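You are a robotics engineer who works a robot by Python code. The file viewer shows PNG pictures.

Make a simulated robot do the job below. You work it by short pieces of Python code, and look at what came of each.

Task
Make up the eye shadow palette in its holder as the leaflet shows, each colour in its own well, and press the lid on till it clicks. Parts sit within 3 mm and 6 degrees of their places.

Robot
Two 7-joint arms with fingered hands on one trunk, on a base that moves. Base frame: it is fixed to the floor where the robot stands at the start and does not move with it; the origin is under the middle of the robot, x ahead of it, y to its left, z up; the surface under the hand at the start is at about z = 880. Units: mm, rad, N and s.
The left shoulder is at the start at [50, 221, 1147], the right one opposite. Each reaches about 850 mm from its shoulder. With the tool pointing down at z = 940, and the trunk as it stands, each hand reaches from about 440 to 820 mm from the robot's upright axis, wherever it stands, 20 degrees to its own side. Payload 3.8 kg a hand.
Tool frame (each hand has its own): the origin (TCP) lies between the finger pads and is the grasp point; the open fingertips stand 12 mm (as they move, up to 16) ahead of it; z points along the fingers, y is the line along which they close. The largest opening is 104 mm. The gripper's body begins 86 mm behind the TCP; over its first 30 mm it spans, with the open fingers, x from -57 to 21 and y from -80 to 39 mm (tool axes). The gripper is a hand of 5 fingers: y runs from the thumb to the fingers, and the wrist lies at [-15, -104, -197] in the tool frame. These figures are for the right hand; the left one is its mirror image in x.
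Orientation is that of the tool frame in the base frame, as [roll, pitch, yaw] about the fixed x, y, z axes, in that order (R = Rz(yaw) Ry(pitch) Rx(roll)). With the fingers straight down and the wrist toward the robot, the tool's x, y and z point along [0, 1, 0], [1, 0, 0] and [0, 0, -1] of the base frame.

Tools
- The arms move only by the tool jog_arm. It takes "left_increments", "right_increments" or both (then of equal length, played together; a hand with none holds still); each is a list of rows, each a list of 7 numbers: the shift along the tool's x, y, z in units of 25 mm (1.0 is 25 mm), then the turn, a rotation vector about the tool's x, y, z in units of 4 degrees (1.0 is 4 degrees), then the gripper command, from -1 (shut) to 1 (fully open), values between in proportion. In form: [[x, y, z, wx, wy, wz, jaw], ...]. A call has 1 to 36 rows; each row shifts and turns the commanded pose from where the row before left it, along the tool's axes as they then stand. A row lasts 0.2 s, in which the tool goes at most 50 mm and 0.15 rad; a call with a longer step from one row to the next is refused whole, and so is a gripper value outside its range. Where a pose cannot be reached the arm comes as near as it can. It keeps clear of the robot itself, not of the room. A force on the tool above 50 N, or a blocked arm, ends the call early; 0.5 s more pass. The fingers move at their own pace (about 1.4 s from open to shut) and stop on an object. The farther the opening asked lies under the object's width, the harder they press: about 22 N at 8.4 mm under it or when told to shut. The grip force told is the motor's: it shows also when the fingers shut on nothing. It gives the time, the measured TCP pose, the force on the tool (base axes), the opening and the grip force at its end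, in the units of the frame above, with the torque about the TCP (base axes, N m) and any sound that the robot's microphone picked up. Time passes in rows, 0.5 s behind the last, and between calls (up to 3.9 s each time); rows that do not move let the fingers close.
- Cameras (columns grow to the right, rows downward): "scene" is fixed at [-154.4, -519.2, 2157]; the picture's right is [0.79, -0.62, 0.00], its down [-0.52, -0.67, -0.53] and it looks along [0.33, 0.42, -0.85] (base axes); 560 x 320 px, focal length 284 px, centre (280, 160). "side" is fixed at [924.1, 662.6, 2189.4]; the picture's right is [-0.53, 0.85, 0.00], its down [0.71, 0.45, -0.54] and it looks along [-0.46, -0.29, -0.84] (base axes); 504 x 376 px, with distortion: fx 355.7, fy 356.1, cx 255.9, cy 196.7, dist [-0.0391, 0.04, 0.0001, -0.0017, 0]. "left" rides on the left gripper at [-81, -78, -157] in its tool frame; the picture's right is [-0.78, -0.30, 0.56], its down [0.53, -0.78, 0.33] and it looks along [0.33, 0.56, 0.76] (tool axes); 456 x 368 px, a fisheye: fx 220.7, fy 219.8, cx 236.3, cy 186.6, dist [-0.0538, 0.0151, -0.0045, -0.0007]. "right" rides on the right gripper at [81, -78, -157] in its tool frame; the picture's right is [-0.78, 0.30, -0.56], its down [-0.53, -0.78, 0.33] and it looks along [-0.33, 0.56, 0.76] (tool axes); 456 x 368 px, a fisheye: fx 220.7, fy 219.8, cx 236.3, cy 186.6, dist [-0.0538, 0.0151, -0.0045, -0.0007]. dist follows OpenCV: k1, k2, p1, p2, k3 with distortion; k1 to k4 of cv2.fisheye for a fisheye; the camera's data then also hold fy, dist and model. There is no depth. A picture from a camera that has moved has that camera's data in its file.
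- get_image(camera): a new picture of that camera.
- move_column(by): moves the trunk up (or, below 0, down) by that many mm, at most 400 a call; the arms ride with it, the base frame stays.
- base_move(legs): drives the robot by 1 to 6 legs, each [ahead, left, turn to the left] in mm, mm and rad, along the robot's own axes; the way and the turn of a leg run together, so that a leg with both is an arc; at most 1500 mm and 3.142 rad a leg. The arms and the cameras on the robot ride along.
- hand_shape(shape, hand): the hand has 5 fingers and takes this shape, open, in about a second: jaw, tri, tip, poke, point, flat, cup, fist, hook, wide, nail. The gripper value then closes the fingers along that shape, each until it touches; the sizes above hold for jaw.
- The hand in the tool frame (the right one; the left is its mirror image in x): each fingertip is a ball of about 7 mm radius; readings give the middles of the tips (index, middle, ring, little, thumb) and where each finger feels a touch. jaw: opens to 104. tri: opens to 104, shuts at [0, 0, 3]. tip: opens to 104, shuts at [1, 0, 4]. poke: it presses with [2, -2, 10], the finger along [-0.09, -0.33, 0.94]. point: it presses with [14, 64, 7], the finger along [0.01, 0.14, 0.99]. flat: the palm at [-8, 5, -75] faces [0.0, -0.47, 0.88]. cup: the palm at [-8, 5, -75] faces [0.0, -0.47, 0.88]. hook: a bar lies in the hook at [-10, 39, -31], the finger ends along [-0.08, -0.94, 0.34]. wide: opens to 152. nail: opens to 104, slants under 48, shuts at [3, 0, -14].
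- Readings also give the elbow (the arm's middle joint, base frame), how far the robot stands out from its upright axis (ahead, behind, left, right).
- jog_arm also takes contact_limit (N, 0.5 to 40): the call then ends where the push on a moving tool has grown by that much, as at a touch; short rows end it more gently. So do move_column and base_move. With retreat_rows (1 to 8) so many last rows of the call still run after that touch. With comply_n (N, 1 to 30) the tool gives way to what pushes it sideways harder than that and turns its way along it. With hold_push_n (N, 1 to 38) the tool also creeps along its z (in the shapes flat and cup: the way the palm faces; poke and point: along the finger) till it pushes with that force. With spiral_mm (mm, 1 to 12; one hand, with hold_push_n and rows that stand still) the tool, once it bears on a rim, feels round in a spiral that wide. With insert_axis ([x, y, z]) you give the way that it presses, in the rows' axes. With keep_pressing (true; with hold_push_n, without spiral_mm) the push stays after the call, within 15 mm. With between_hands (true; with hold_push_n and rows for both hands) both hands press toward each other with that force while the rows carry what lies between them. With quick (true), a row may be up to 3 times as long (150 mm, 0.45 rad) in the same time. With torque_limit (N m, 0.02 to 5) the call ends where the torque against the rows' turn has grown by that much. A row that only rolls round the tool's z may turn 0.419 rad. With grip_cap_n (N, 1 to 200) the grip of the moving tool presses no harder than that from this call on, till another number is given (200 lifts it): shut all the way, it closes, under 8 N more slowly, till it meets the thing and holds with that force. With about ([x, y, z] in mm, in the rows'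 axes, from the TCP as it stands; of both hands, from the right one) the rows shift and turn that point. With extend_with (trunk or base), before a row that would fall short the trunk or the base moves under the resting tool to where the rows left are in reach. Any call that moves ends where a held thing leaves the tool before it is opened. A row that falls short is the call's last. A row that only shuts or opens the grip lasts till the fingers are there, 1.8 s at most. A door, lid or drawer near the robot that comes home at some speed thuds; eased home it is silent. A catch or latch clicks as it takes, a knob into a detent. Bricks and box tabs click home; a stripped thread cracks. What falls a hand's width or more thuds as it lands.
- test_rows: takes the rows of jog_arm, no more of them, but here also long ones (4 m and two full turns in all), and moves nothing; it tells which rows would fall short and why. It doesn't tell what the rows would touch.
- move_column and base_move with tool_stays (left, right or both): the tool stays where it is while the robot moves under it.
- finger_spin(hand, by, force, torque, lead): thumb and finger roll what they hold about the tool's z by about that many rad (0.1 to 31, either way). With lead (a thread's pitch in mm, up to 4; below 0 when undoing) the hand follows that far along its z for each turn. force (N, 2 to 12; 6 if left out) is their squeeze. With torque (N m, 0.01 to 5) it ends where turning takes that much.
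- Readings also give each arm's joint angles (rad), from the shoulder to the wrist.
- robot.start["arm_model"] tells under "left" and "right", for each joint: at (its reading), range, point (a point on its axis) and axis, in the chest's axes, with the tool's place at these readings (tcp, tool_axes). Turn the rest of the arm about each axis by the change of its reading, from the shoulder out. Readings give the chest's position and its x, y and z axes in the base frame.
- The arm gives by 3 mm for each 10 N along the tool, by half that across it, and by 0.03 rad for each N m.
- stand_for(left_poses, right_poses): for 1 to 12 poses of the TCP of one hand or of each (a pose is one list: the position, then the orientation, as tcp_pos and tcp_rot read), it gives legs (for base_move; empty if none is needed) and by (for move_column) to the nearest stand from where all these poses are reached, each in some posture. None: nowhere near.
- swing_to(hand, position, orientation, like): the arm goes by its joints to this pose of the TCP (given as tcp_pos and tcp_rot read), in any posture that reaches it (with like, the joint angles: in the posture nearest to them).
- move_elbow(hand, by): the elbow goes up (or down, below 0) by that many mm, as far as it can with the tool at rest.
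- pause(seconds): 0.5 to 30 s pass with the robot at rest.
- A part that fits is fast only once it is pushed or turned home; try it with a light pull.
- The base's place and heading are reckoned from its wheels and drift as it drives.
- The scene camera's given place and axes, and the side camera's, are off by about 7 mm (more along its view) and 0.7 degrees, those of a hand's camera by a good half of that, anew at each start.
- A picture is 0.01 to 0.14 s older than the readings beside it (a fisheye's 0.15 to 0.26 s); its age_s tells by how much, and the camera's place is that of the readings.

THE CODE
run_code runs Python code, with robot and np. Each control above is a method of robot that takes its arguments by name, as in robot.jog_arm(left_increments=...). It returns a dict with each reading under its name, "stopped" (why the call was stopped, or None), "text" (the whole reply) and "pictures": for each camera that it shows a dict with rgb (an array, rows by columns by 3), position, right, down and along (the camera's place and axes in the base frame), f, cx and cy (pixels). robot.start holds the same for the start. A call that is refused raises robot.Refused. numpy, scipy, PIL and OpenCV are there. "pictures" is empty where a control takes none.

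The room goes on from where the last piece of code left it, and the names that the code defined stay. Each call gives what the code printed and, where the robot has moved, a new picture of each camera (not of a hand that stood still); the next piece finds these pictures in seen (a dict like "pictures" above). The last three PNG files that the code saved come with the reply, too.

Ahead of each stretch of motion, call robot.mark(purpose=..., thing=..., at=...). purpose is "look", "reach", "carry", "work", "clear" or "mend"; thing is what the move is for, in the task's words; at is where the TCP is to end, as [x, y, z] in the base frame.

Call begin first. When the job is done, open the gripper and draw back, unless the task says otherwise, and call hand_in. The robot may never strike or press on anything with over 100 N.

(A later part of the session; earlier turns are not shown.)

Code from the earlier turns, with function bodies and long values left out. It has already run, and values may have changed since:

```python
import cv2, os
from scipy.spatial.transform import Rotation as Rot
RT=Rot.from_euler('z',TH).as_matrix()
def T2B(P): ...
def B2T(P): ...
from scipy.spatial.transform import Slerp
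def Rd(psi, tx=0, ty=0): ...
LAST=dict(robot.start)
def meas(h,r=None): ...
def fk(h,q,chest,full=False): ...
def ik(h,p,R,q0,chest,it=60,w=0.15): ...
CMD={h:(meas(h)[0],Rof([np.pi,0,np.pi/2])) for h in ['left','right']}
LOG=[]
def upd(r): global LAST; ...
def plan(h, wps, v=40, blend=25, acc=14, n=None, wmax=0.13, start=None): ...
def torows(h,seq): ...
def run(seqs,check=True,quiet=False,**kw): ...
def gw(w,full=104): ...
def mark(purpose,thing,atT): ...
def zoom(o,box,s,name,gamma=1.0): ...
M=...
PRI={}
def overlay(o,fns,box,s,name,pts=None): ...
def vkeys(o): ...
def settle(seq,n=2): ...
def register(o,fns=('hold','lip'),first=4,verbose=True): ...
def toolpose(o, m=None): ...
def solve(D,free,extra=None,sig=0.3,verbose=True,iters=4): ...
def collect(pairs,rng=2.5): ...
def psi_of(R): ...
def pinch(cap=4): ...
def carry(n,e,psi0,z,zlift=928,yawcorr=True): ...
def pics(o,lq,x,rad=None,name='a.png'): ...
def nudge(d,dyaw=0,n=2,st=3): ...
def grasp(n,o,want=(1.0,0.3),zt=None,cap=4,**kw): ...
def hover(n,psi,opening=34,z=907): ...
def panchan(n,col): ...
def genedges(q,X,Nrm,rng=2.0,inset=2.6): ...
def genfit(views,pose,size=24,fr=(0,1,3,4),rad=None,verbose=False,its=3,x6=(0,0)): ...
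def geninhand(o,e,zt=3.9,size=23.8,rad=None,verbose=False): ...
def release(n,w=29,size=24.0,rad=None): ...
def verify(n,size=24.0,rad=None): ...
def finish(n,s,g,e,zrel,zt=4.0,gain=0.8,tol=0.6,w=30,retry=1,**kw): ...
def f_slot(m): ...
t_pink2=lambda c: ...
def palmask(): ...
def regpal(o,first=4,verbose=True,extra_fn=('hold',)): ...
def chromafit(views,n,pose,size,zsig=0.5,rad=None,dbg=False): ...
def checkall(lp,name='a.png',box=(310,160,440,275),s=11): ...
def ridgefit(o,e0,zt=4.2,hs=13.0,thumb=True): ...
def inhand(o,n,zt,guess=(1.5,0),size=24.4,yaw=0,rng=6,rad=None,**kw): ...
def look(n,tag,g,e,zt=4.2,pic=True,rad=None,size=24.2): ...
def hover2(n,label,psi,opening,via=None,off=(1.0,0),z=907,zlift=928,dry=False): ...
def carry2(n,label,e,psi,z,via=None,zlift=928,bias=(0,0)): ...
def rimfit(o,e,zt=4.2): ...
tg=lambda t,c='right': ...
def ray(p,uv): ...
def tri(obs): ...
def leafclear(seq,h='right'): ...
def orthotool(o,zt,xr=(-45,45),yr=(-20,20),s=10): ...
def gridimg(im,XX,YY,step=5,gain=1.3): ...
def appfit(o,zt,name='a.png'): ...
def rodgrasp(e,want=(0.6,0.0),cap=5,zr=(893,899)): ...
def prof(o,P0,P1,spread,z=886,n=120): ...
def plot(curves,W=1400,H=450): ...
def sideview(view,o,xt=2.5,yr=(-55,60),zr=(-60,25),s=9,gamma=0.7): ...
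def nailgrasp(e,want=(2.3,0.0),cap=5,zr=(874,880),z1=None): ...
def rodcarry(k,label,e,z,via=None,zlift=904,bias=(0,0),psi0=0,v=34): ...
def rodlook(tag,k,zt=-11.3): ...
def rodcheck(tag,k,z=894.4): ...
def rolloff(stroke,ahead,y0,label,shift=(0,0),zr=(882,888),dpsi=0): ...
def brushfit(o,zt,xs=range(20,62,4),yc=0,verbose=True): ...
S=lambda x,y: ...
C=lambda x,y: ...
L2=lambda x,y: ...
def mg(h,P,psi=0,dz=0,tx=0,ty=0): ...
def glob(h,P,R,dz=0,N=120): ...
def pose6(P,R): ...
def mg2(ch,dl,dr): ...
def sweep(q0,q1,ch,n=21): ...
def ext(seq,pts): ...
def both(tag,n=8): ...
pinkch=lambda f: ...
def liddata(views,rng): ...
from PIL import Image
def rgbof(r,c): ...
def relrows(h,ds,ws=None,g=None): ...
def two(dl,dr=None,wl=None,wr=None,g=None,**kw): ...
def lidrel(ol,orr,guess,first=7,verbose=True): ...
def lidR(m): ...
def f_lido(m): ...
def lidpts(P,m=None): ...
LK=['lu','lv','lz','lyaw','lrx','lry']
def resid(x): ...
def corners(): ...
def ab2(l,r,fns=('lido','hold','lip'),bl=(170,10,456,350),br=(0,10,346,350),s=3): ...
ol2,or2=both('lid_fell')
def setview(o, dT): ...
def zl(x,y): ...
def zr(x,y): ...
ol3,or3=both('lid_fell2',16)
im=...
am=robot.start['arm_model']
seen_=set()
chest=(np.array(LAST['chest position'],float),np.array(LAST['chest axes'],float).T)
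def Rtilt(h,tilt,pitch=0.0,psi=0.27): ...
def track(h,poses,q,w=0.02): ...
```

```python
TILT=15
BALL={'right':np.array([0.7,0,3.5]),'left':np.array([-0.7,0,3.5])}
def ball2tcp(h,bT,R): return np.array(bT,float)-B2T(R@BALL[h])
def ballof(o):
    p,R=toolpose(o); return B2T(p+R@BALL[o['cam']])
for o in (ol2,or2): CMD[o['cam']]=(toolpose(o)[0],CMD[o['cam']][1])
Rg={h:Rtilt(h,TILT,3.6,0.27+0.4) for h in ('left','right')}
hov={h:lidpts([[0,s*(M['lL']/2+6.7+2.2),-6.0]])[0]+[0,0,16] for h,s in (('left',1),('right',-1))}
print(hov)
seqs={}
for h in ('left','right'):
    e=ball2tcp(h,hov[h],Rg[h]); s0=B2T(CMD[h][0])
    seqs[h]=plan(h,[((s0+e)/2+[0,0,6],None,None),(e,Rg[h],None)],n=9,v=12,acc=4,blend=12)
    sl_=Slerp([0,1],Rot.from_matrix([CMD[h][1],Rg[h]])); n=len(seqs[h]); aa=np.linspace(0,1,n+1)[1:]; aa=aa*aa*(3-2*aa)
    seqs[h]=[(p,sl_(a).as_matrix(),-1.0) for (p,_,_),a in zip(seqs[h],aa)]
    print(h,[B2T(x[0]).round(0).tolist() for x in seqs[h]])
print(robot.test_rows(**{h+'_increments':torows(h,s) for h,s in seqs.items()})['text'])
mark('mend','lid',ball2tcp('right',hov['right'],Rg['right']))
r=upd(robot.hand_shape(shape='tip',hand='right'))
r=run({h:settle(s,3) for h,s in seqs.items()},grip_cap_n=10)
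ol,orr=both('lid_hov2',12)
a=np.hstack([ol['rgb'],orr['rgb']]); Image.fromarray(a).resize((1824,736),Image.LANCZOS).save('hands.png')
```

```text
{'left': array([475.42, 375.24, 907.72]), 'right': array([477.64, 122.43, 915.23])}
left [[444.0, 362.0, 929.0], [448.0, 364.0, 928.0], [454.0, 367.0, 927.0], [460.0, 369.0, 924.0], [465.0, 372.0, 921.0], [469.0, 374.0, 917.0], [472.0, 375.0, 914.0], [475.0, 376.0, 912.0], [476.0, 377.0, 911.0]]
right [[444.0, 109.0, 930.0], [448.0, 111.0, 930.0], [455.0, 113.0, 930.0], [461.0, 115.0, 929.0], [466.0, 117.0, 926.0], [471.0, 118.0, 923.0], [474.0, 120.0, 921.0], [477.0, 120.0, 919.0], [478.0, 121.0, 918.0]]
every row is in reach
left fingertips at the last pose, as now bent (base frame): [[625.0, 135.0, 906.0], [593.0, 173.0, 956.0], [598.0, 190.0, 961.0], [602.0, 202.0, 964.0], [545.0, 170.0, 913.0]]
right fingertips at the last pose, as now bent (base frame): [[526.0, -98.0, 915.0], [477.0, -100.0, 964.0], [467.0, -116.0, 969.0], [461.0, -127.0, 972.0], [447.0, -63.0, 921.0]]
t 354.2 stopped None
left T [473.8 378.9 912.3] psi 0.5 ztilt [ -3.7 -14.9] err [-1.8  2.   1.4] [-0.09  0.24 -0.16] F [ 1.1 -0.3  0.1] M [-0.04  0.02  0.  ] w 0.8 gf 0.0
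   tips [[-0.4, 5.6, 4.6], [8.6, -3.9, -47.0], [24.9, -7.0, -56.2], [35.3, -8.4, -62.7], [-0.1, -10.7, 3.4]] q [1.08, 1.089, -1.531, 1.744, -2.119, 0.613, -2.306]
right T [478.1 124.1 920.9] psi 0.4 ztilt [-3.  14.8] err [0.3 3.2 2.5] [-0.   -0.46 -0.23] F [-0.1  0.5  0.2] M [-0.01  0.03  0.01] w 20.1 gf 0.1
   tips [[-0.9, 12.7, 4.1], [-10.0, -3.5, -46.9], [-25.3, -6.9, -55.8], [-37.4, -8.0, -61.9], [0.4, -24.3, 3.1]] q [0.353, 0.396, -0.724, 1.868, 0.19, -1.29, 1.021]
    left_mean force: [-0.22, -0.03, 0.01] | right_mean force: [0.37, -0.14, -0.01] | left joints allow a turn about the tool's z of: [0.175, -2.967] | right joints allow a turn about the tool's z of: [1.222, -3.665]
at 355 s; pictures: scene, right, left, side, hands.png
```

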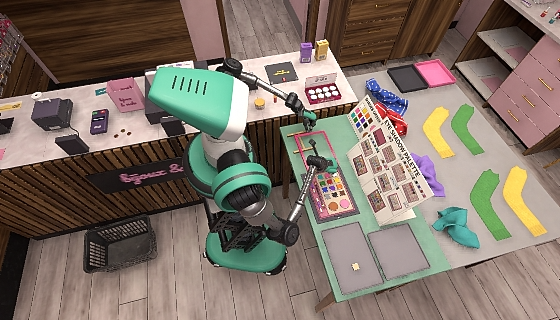

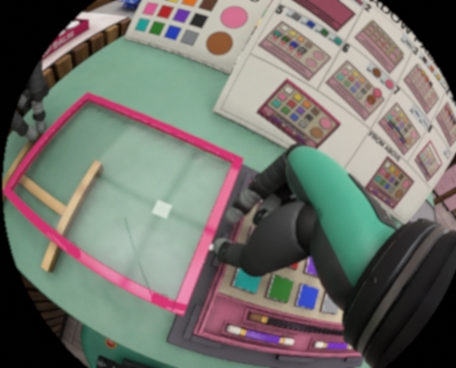

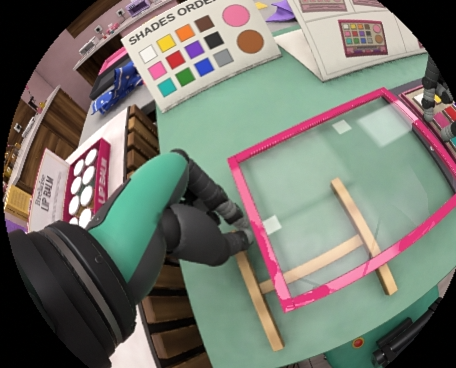

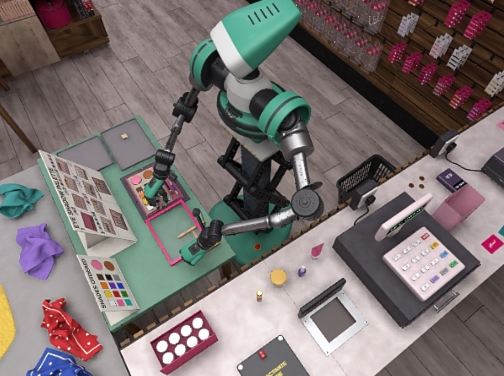

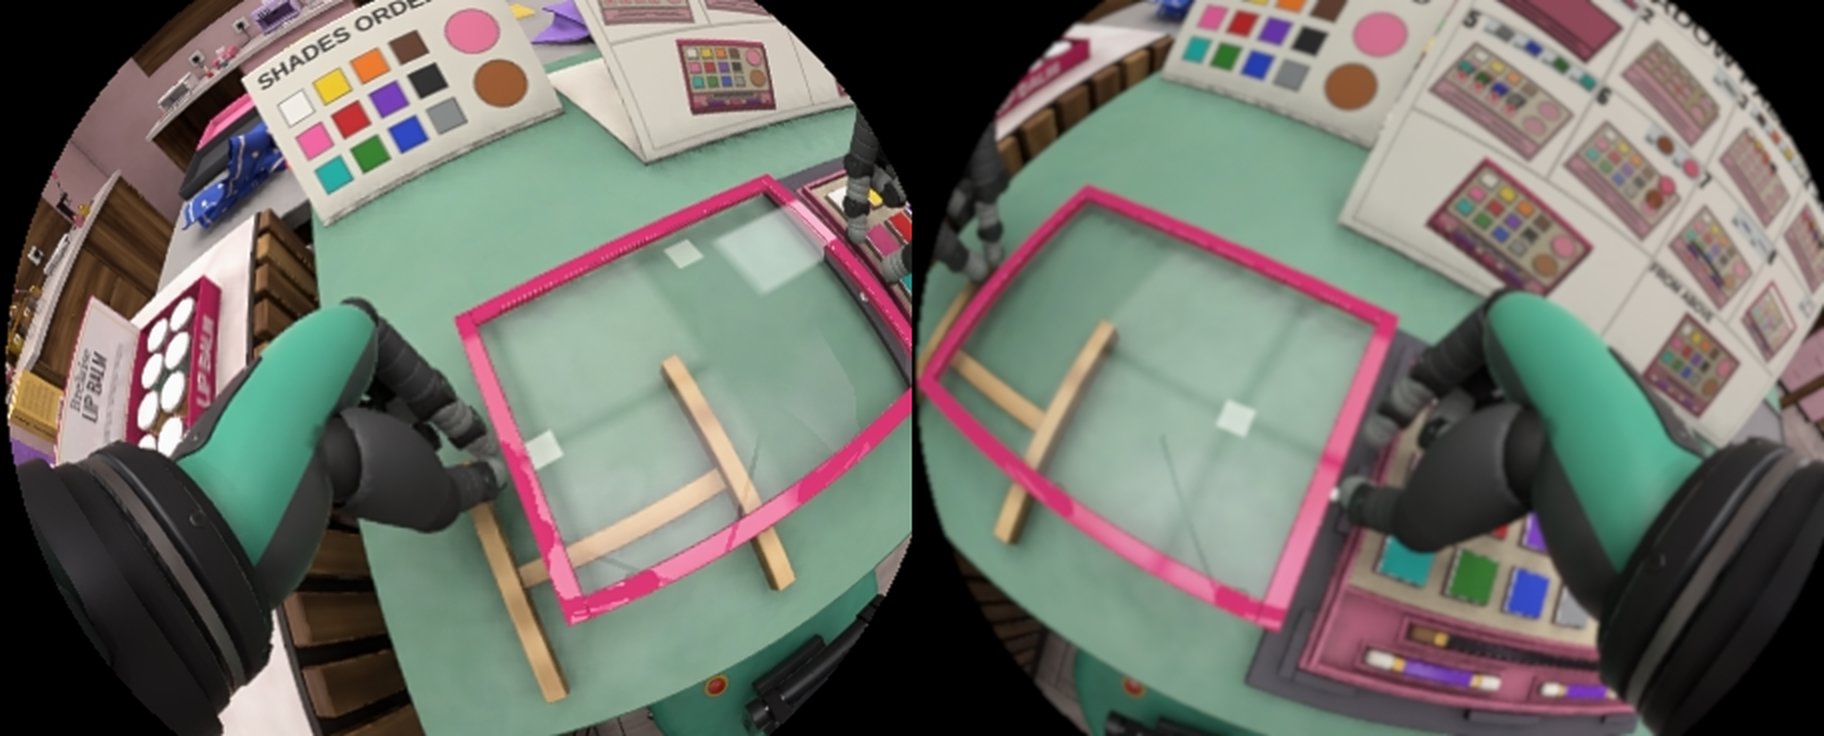

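```python
setview(orr,(0,-1.5,-1.8)); setview(ol,(0.8,0,-1.5))
register(orr,('hold','lip'),2.5)
views=[ol,orr,ol2,or2]
for it,rng in enumerate([4,3,2,2]):
    D=liddata(views,rng)+collect([(o,fn) for o in views for fn in ('hold','lip')],2); solve(D,LK+sum([vkeys(o) for o in views],[]),verbose=it==3,sig=0.3,iters=3)
for o in (ol,orr):
    p,R=toolpose(o); print(o['cam'],'cam TCP',B2T(p),psi_of(R),np.degrees((RT.T@R)[:2,2]),'reading',B2T(o['tcp'][0]),'CMD',B2T(CMD[o['cam']][0]),'ball',ballof(o),'in lid',(ballof(o)-lidpts([[0,0,0]])[0])@lidR(M))
corners(); ab2(ol,orr,('lido','hold','lip'),bl=(170,28,456,368),br=(0,28,346,368))
```

```text
v250_0=1.07(0.74) v250_1=2.21(0.75) v250_2=1.51(0.31) v250_3=0.25(0.17) v250_4=0.19(0.16) v250_5=0.27(0.10)
right lid_hov2 hold 16 mad 0.07; right lid_hov2 lip 39 mad 0.10; 
lu=477.05(0.17) lv=249.18(0.26) lz=901.68(0.37) lyaw=0.48(0.06) lrx=-1.51(0.11) lry=3.60(0.15)

left cam TCP [474.42 376.71 912.52] 0.49433464702536745 [ -3.71 -14.84] reading [473.84 378.86 912.3 ] CMD [475.61 376.82 910.92] ball [474.21 375.12 909.33] in lid [ -2.26 125.72  10.84]
right cam TCP [478.68 120.93 919.09] 0.32340507775337096 [-2.57 14.73] reading [478.14 124.05 920.9 ] CMD [477.85 120.85 918.42] ball [478.52 122.51 915.89] in lid [  -0.48 -127.01   10.87]
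FL [[564.3, 367.4, 893.0], [563.5, 367.1, 880.8]]
FR [[566.6, 132.4, 899.2], [565.9, 132.1, 887.0]]
NR [[389.8, 130.9, 910.3], [389.0, 130.6, 898.1]]
NL [[387.4, 366.0, 904.1], [386.7, 365.6, 891.9]]
at 355 s; pictures: ab.png
```

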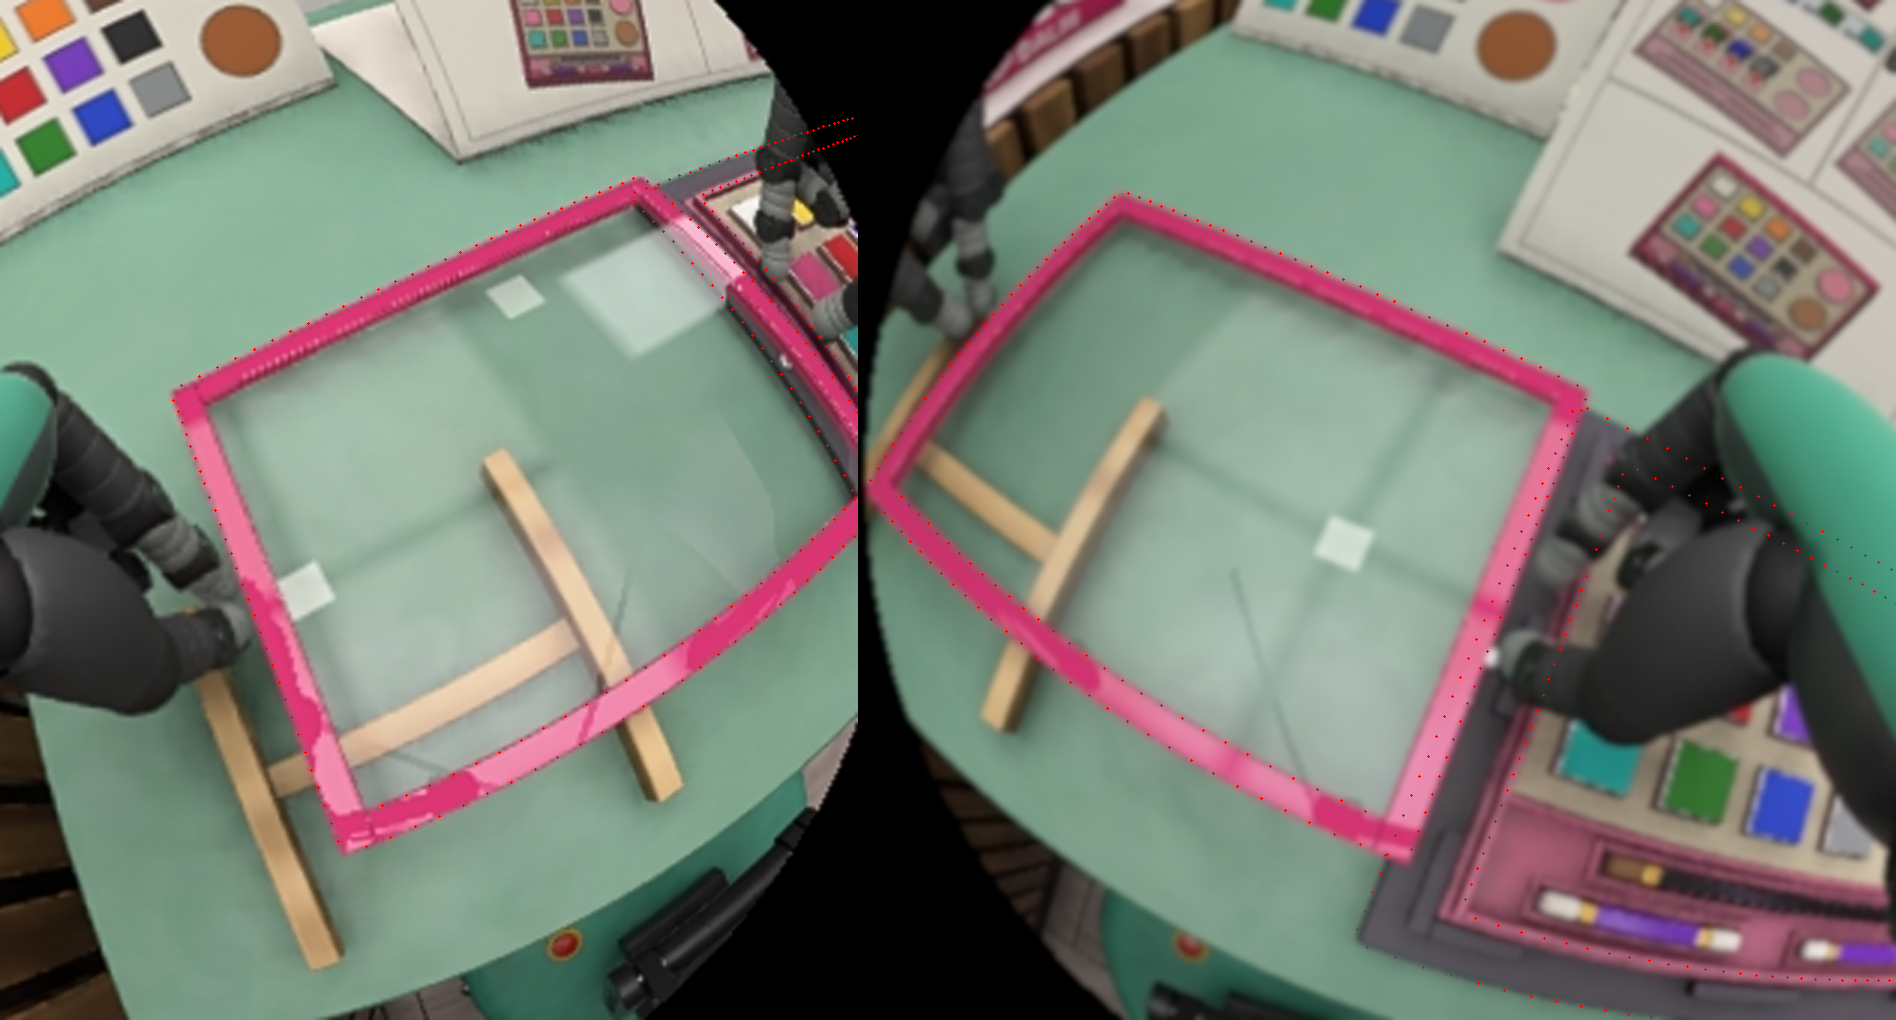

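```python
dl=lidR(M)@np.array([3.5,-0.2,-17.1]); dr=lidR(M)@np.array([0.5,1.0,-17.2])
fr=np.array([0.1,0.18,0.24,0.22,0.16,0.1,0,0,0])
mark('reach','lid',B2T(meas('right')[0])+dr)
r=two([dl*f for f in fr],[dr*f for f in fr],contact_limit=3.0)
def look2(tag,n=12,lidfree=True,offs=((0.6,-2.1,0.2),(0.5,-3.1,-1.8)),first=4,reg=('hold','lip')):
    l,r_=both(tag,n); setview(l,offs[0]); setview(r_,offs[1]); views=[l,r_]
    for it,rng in enumerate([first,3,2,2]):
        D=liddata(views,rng)+collect([(o,fn) for o in views for fn in reg],2.5 if it<2 else 2); solve(D,(LK if lidfree else [])+sum([vkeys(o) for o in views],[]),verbose=it==3,sig=0.3,iters=3)
    for o in views:
        p,R=toolpose(o); print(o['cam'],'cam TCP',B2T(p),'psi %.2f'%psi_of(R),np.degrees((RT.T@R)[:2,2]),'minus reading',B2T(p-o['tcp'][0]),'ball',ballof(o),'in lid',(ballof(o)-lidpts([[0,0,0]])[0])@lidR(M))
    return l,r_
ol,orr=look2('lid_down2')
ab2(ol,orr,('lido','hold','lip'),bl=(170,28,456,368),br=(0,28,346,368))
```

```text
t 355.9 stopped stopped in row 4 (left hand): the force on the tool changed by as much as was asked; the commanded pose now lies on the row's line, as far along as the tool got
left T [475.9 377.4 910. ] psi 0.5 ztilt [ -3.7 -14.9] err [0. 0. 0.] [-0.09  0.13 -0.18] F [ 0.4 -0.   1.4] M [-0.01  0.02  0.03] w 0.0 gf 9.9
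   tips [[-5.7, 1.3, 4.5], [8.9, -3.8, -58.6], [24.5, -5.9, -64.8], [35.7, -6.2, -70.1], [0.6, -6.6, 3.1]] q [1.077, 1.082, -1.529, 1.731, -2.119, 0.607, -2.309]
right T [477.8 122.8 915.9] psi 0.4 ztilt [-3.  14.8] err [0. 0. 0.] [-0.   -0.46 -0.23] F [ 0.8 -0.8 -0.1] M [-0.01 -0.03  0.  ] w 0.0 gf 10.0
   tips [[1.7, 2.3, 3.4], [-9.1, -4.5, -53.0], [-25.2, -7.3, -60.3], [-35.5, -7.2, -65.6], [-0.1, -7.1, 3.1]] q [0.346, 0.394, -0.726, 1.859, 0.183, -1.278, 1.023]
    left joints allow a turn about the tool's z of: [0.175, -2.793] | right joints allow a turn about the tool's z of: [1.222, -3.665] | stopped in row 4 (left hand): the force on the tool changed by as much as was asked; the commanded pose now lies on the row's line, as far along as the tool got
lu=477.29(0.29) lv=244.60(0.33) lz=902.53(0.64) lyaw=0.48(0.08) lrx=-1.46(0.21) lry=3.72(0.28) v251_0=5.00(0.79) v251_1=-4.45(1.12) v251_2=-0.92(0.81) v251_3=0.14(0.23) v251_4=-0.03(0.21) v251_5=0.14(0.11) v252_0=3.84(0.72) v252_1=3.00(0.91) v252_2=2.93(0.24) v252_3=0.51(0.20) v252_4=0.13(0.17) v252_5=0.16(0.13)
left lid_down2 lido 98 mad 0.13; right lid_down2 lido 100 mad 0.17; left lid_down2 hold 13 mad 0.17; left lid_down2 lip 8 mad 0.23; right lid_down2 hold 13 mad 0.17; right lid_down2 lip 36 mad 0.10; 
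left cam TCP [476.3  371.36 911.14] psi 0.45 [ -3.53 -14.8 ] minus reading [ 0.38 -6.01  1.14] ball [476.1  369.78 907.94] in lid [ -0.49 125.01   8.58]
right cam TCP [478.34 116.19 914.51] psi 0.33 [-2.51 14.99] minus reading [ 0.53 -6.62 -1.39] ball [478.19 117.78 911.32] in lid [  -0.73 -127.01    5.53]
at 356 s; pictures: scene, right, side, ab.png
```

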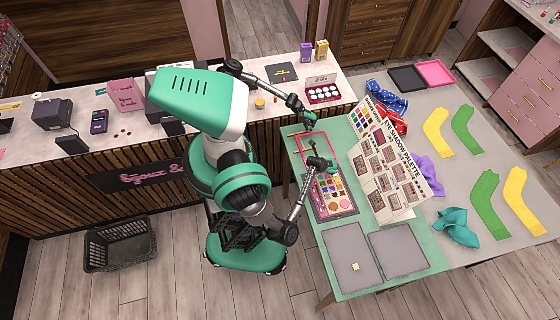

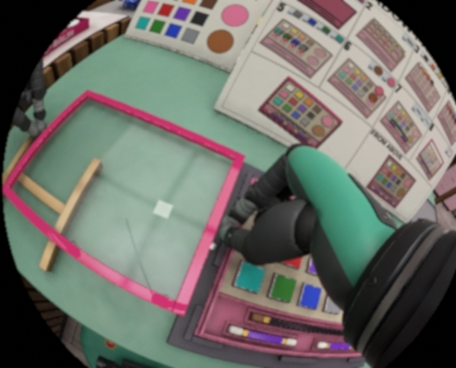

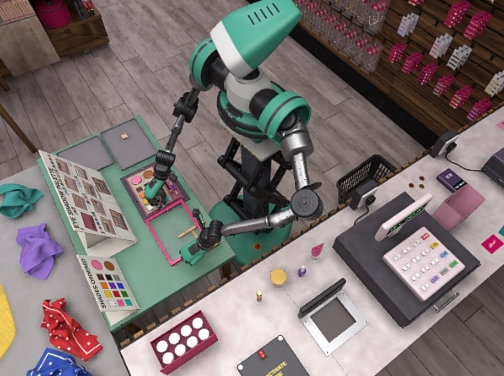

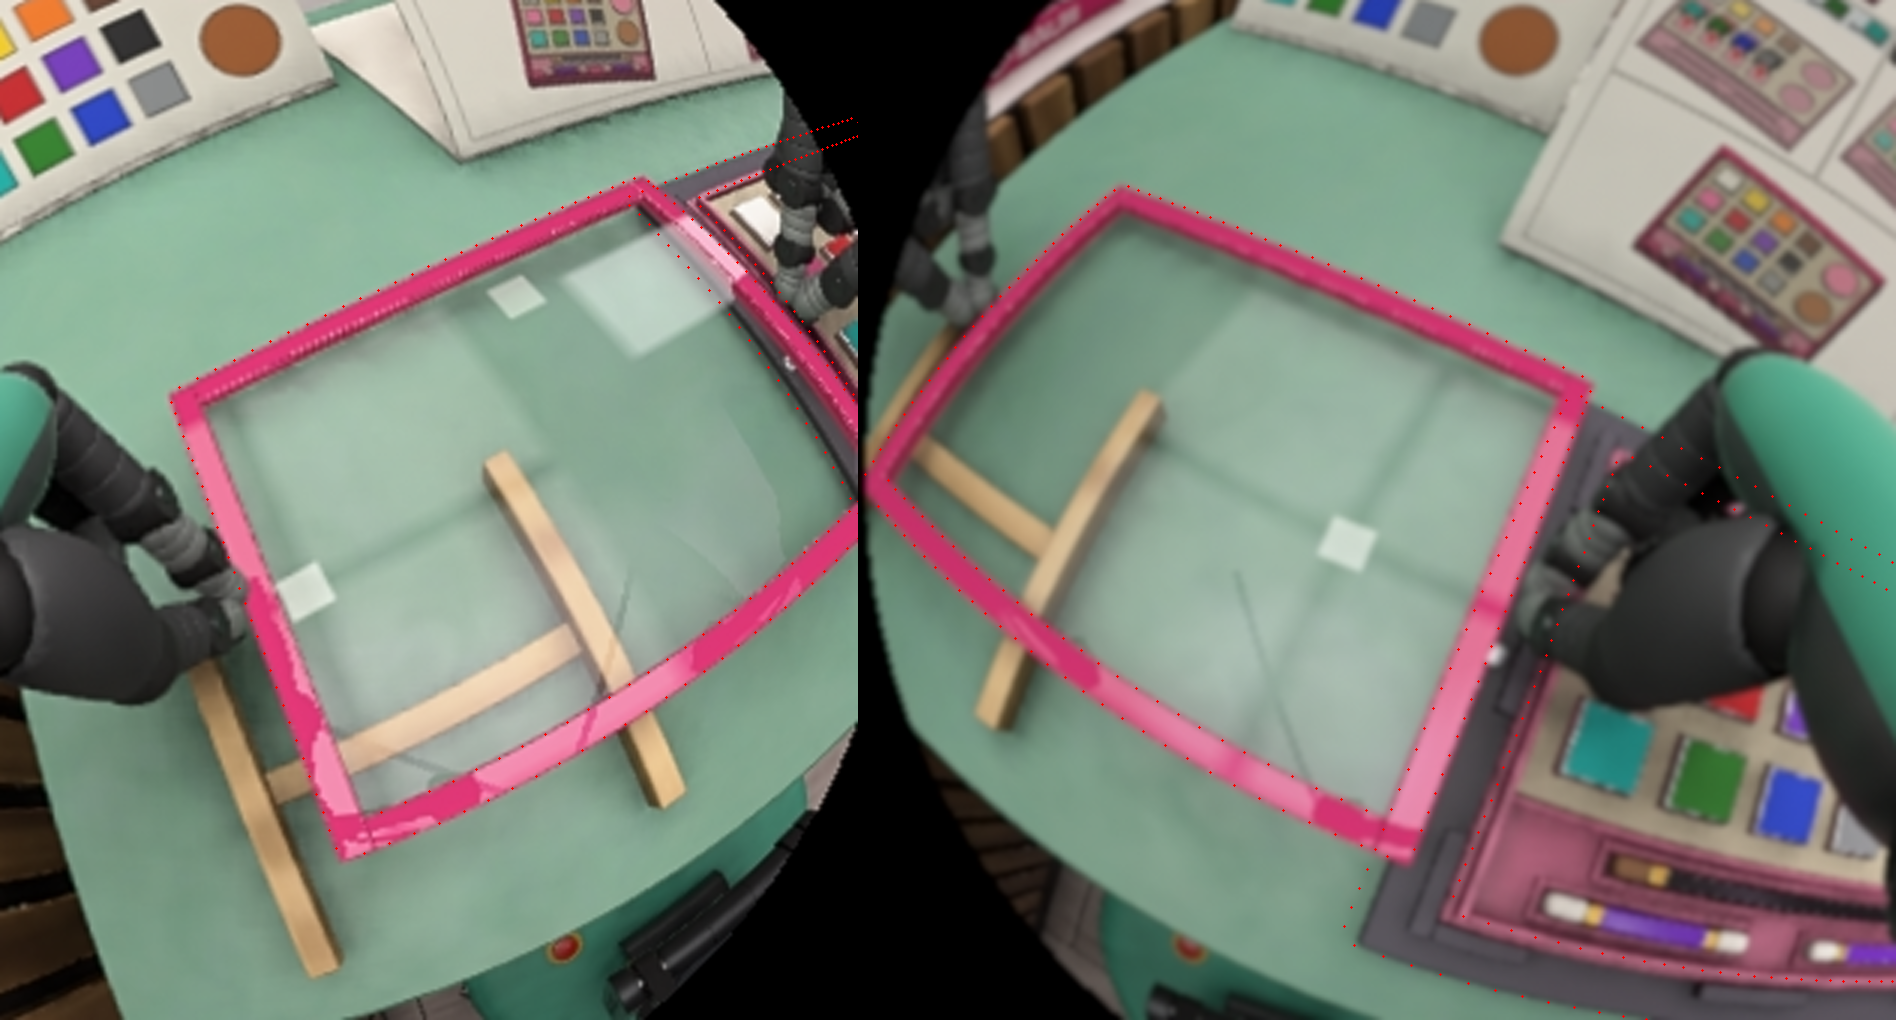

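```python
M.update(lu=477.05,lv=249.18,lz=901.68,lyaw=0.48,lrx=-1.51,lry=3.60)
BALL={'right':np.array([0,0,3.5]),'left':np.array([0,0,3.5])}
dl=lidR(M)@np.array([0,1.5,-5.0]); dr=lidR(M)@np.array([0.3,0.3,-2.5])
fr=np.array([0.2,0.3,0.3,0.2,0,0,0,0])
r=two([dl*f for f in fr],[dr*f for f in fr],g=gw(44),grip_cap_n=1.5)
ol,orr=look2('lid_hov3',lidfree=False,reg=())
ab2(ol,orr,('lido','hold','lip'),bl=(170,28,456,368),br=(0,28,346,368))
```

```text
t 357.8 stopped None
left T [474.6 378.9 907.1] psi 0.5 ztilt [ -3.8 -15. ] err [0. 0. 0.] [-0.15  0.3  -0.11] F [-0.6  0.3  5. ] M [-0.05  0.22 -0.01] w 45.3 gf 0.0
   tips [[-0.1, 29.5, 3.5], [9.0, -4.1, -46.8], [24.8, -6.5, -54.7], [37.0, -8.4, -62.6], [-0.3, -31.3, 3.6]] q [1.073, 1.08, -1.531, 1.723, -2.11, 0.604, -2.318]
right T [478.3 122.9 914.2] psi 0.4 ztilt [-3.  14.8] err [0. 0. 0.] [-0.   -0.46 -0.23] F [0.7 0.4 1. ] M [-0.01 -0.03  0.03] w 42.2 gf 0.0
   tips [[-0.4, 29.2, 4.1], [-9.3, -3.8, -46.8], [-24.4, -6.5, -55.8], [-37.0, -8.3, -61.8], [-0.2, -30.5, 2.2]] q [0.344, 0.396, -0.726, 1.854, 0.183, -1.269, 1.021]
    left_mean force: [-0.1, 0.66, 5.94] | left_touch: [-, -, -, -, [-3.4, -34.6, 11.7]] | right_mean force: [0.06, -0.02, -0.09] | left joints allow a turn about the tool's z of: [0.175, -2.793] | right joints allow a turn about the tool's z of: [1.222, -3.665]
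v253_0=8.28(0.95) v253_1=-1.79(1.11) v253_2=-3.10(0.38) v253_3=-2.05(0.24) v253_4=-1.29(0.25) v253_5=-0.86(0.17) v254_0=7.72(0.60) v254_1=8.35(1.02) v254_2=11.03(0.56) v254_3=0.92(0.22) v254_4=-3.03(0.16) v254_5=-0.37(0.12)
left lid_hov3 lido 90 mad 0.31; right lid_hov3 lido 91 mad 0.31; 
left cam TCP [466.17 375.91 907.75] psi 2.48 [ -4.62 -13.84] minus reading [-8.43 -2.96  0.65] ball [465.89 375.06 904.37] in lid [-10.25 125.87   5.37]
right cam TCP [477.86 118.85 901.43] psi 2.44 [-4.04 17.09] minus reading [ -0.45  -4.07 -12.77] ball [477.62 119.9  898.09] in lid [  -0.29 -129.14   -7.02]
at 358 s; pictures: scene, right, left, side, ab.png
```

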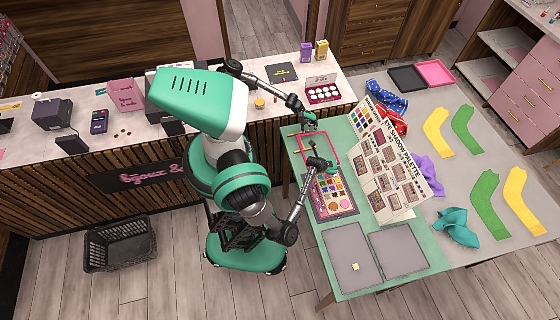

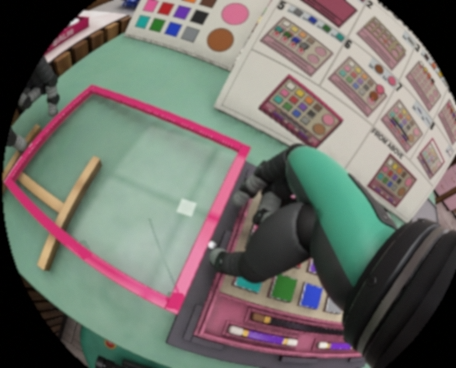

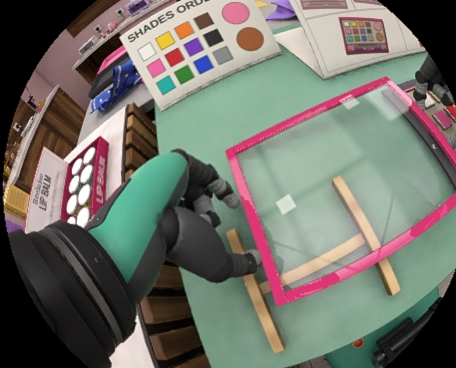

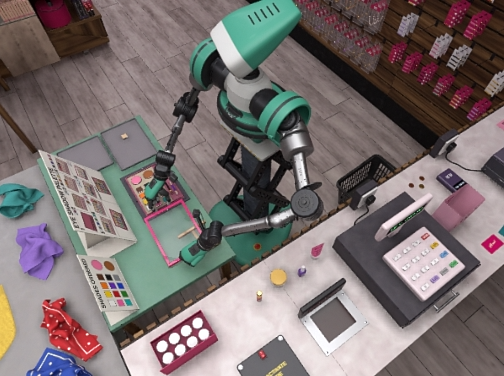

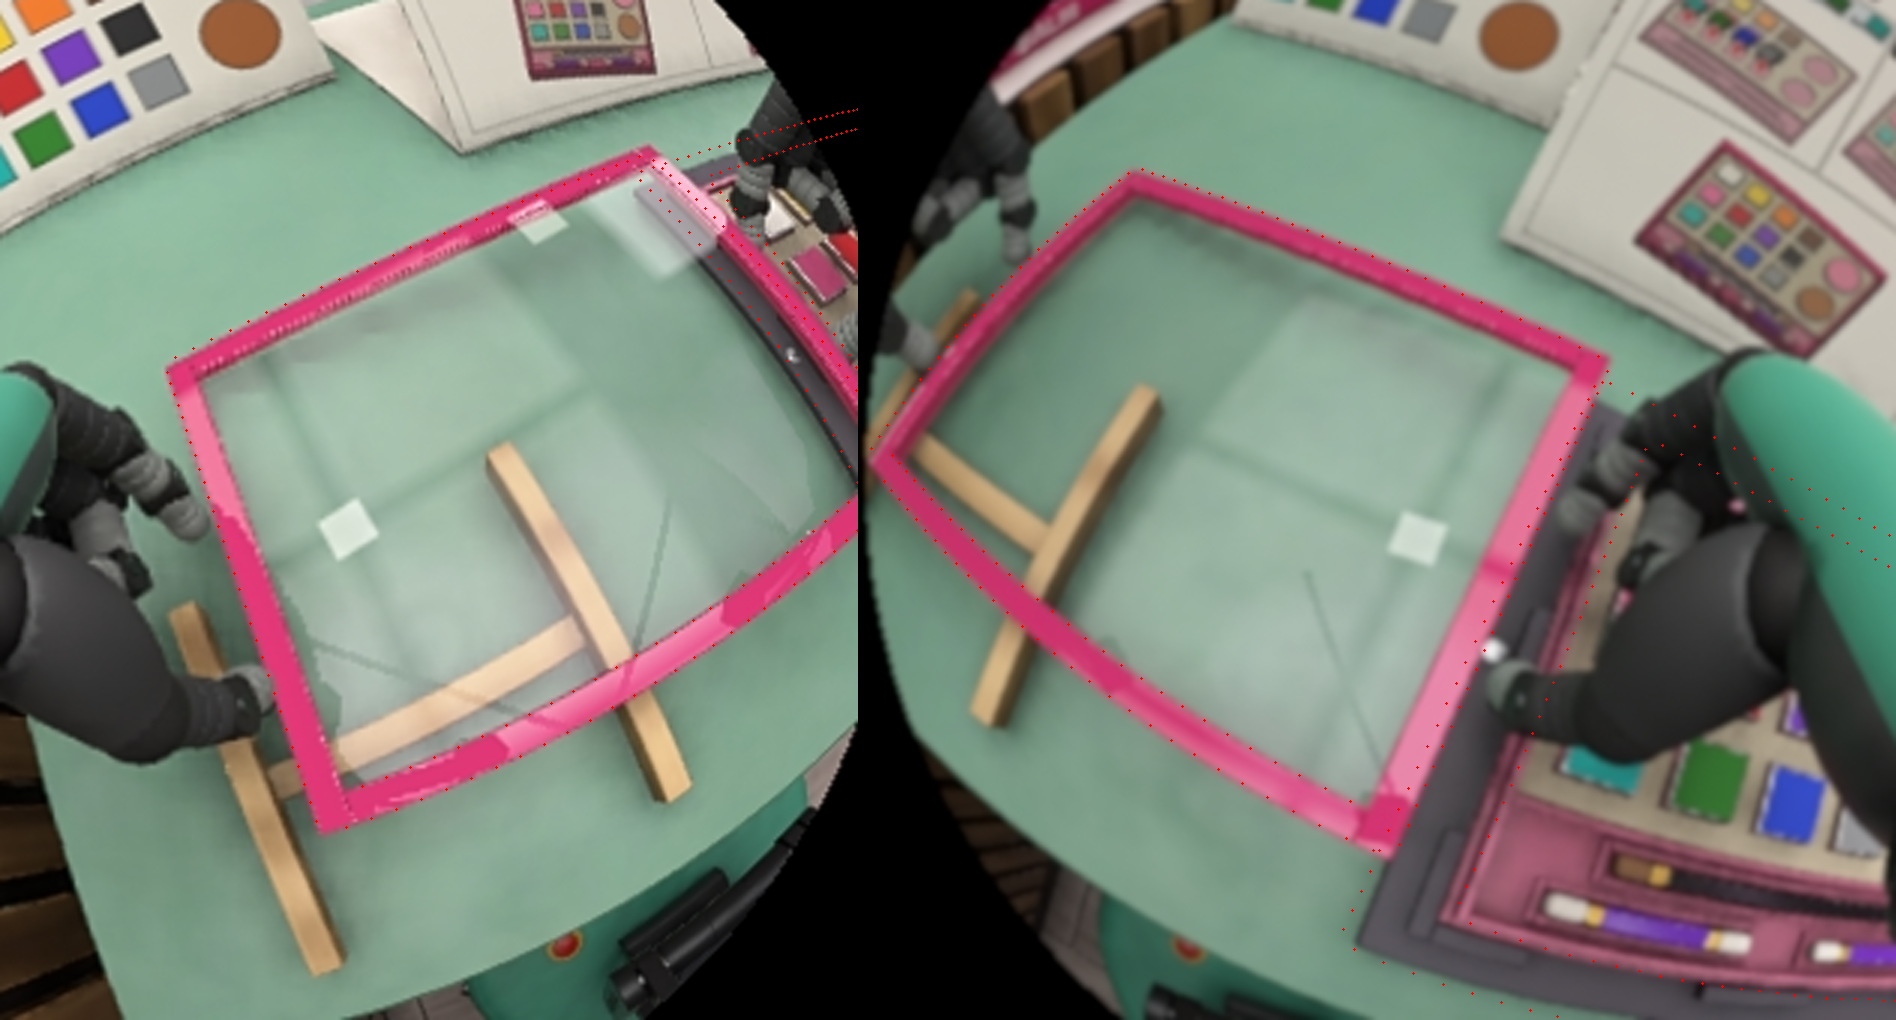

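```python
def fixview(o,off,sp=0.5,sa=0.15):
    setview(o,off)
    for i,k in enumerate(vkeys(o)): PRI[k]=(M[k],sp if i<3 else sa)
fixview(ol,(0.6,-2.1,0.2),0.8,0.25); fixview(orr,(0.5,-3.1,-1.8),0.8,0.25)
M.update(lu=481,lv=249,lz=907,lyaw=-1.6,lrx=-3.8,lry=2.6)
for it,rng in enumerate([6,4,3,2,2]):
    D=liddata([ol,orr],rng); solve(D,LK+vkeys(ol)+vkeys(orr),verbose=it==4,sig=0.3,iters=3)
corners()
for o in (ol,orr):
    p,R=toolpose(o); print(o['cam'],B2T(p),psi_of(R),np.degrees((RT.T@R)[:2,2]))
    for t in (o['tips'][0],o['tips'][4]):
        b=B2T(p+R@t); print('   ball',b,'in lid',(b-lidpts([[0,0,0]])[0])@lidR(M))
p,R=toolpose(ol); c=B2T(p+R@np.array([-3.4,-34.6,11.7])); print('touch',c,(c-lidpts([[0,0,0]])[0])@lidR(M))
overlay(ol,['lido'],(205,165,305,315),8,'zl.png',pts=T2B(np.array([c])))
overlay(orr,['lido'],(0,75,75,200),9,'zr.png',pts=T2B(np.array([c])))
ab2(ol,orr,('lido','hold','lip'),bl=(170,28,456,368),br=(0,28,346,368))
```

```text
lu=481.23(0.80) lv=249.06(0.80) lz=906.45(0.67) lyaw=-1.49(0.17) lrx=-4.93(0.19) lry=2.30(0.25) v253_0=1.99(0.65) v253_1=-2.11(0.69) v253_2=-0.42(0.63) v253_3=-0.16(0.20) v253_4=0.11(0.18) v253_5=-0.08(0.17) v254_0=1.57(0.66) v254_1=1.82(0.69) v254_2=2.27(0.62) v254_3=0.15(0.20) v254_4=0.10(0.18) v254_5=-0.02(0.17)
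left lid_hov3 lido 113 mad 0.17; right lid_hov3 lido 101 mad 0.23; 
FL [[572.4, 363.9, 892.8], [571.9, 362.8, 880.6]]
FR [[567.1, 129.7, 913.0], [566.6, 128.6, 900.8]]
NR [[390.1, 134.3, 920.1], [389.6, 133.2, 907.9]]
NL [[395.4, 368.5, 899.9], [394.9, 367.4, 887.7]]
left [474.31 375.5  907.67] 0.5340014574959476 [ -4.1  -14.99]
   ball [503.47 374.77 902.07] in lid [ 19.12 126.09   7.24]
   ball [442.85 373.98 906.69] in lid [-41.6  123.55   9.21]
right [477.87 118.23 911.83] 0.43796324544716686 [-2.82 14.76]
   ball [506.83 119.12 906.34] in lid [  28.95 -128.84  -10.04]
   ball [447.3  118.37 911.15] in lid [ -30.69 -131.34   -7.83]
touch [439.07 368.84 899.95] [-44.97 118.92   1.91]
at 358 s; pictures: zl.png, zr.png, ab.png
```

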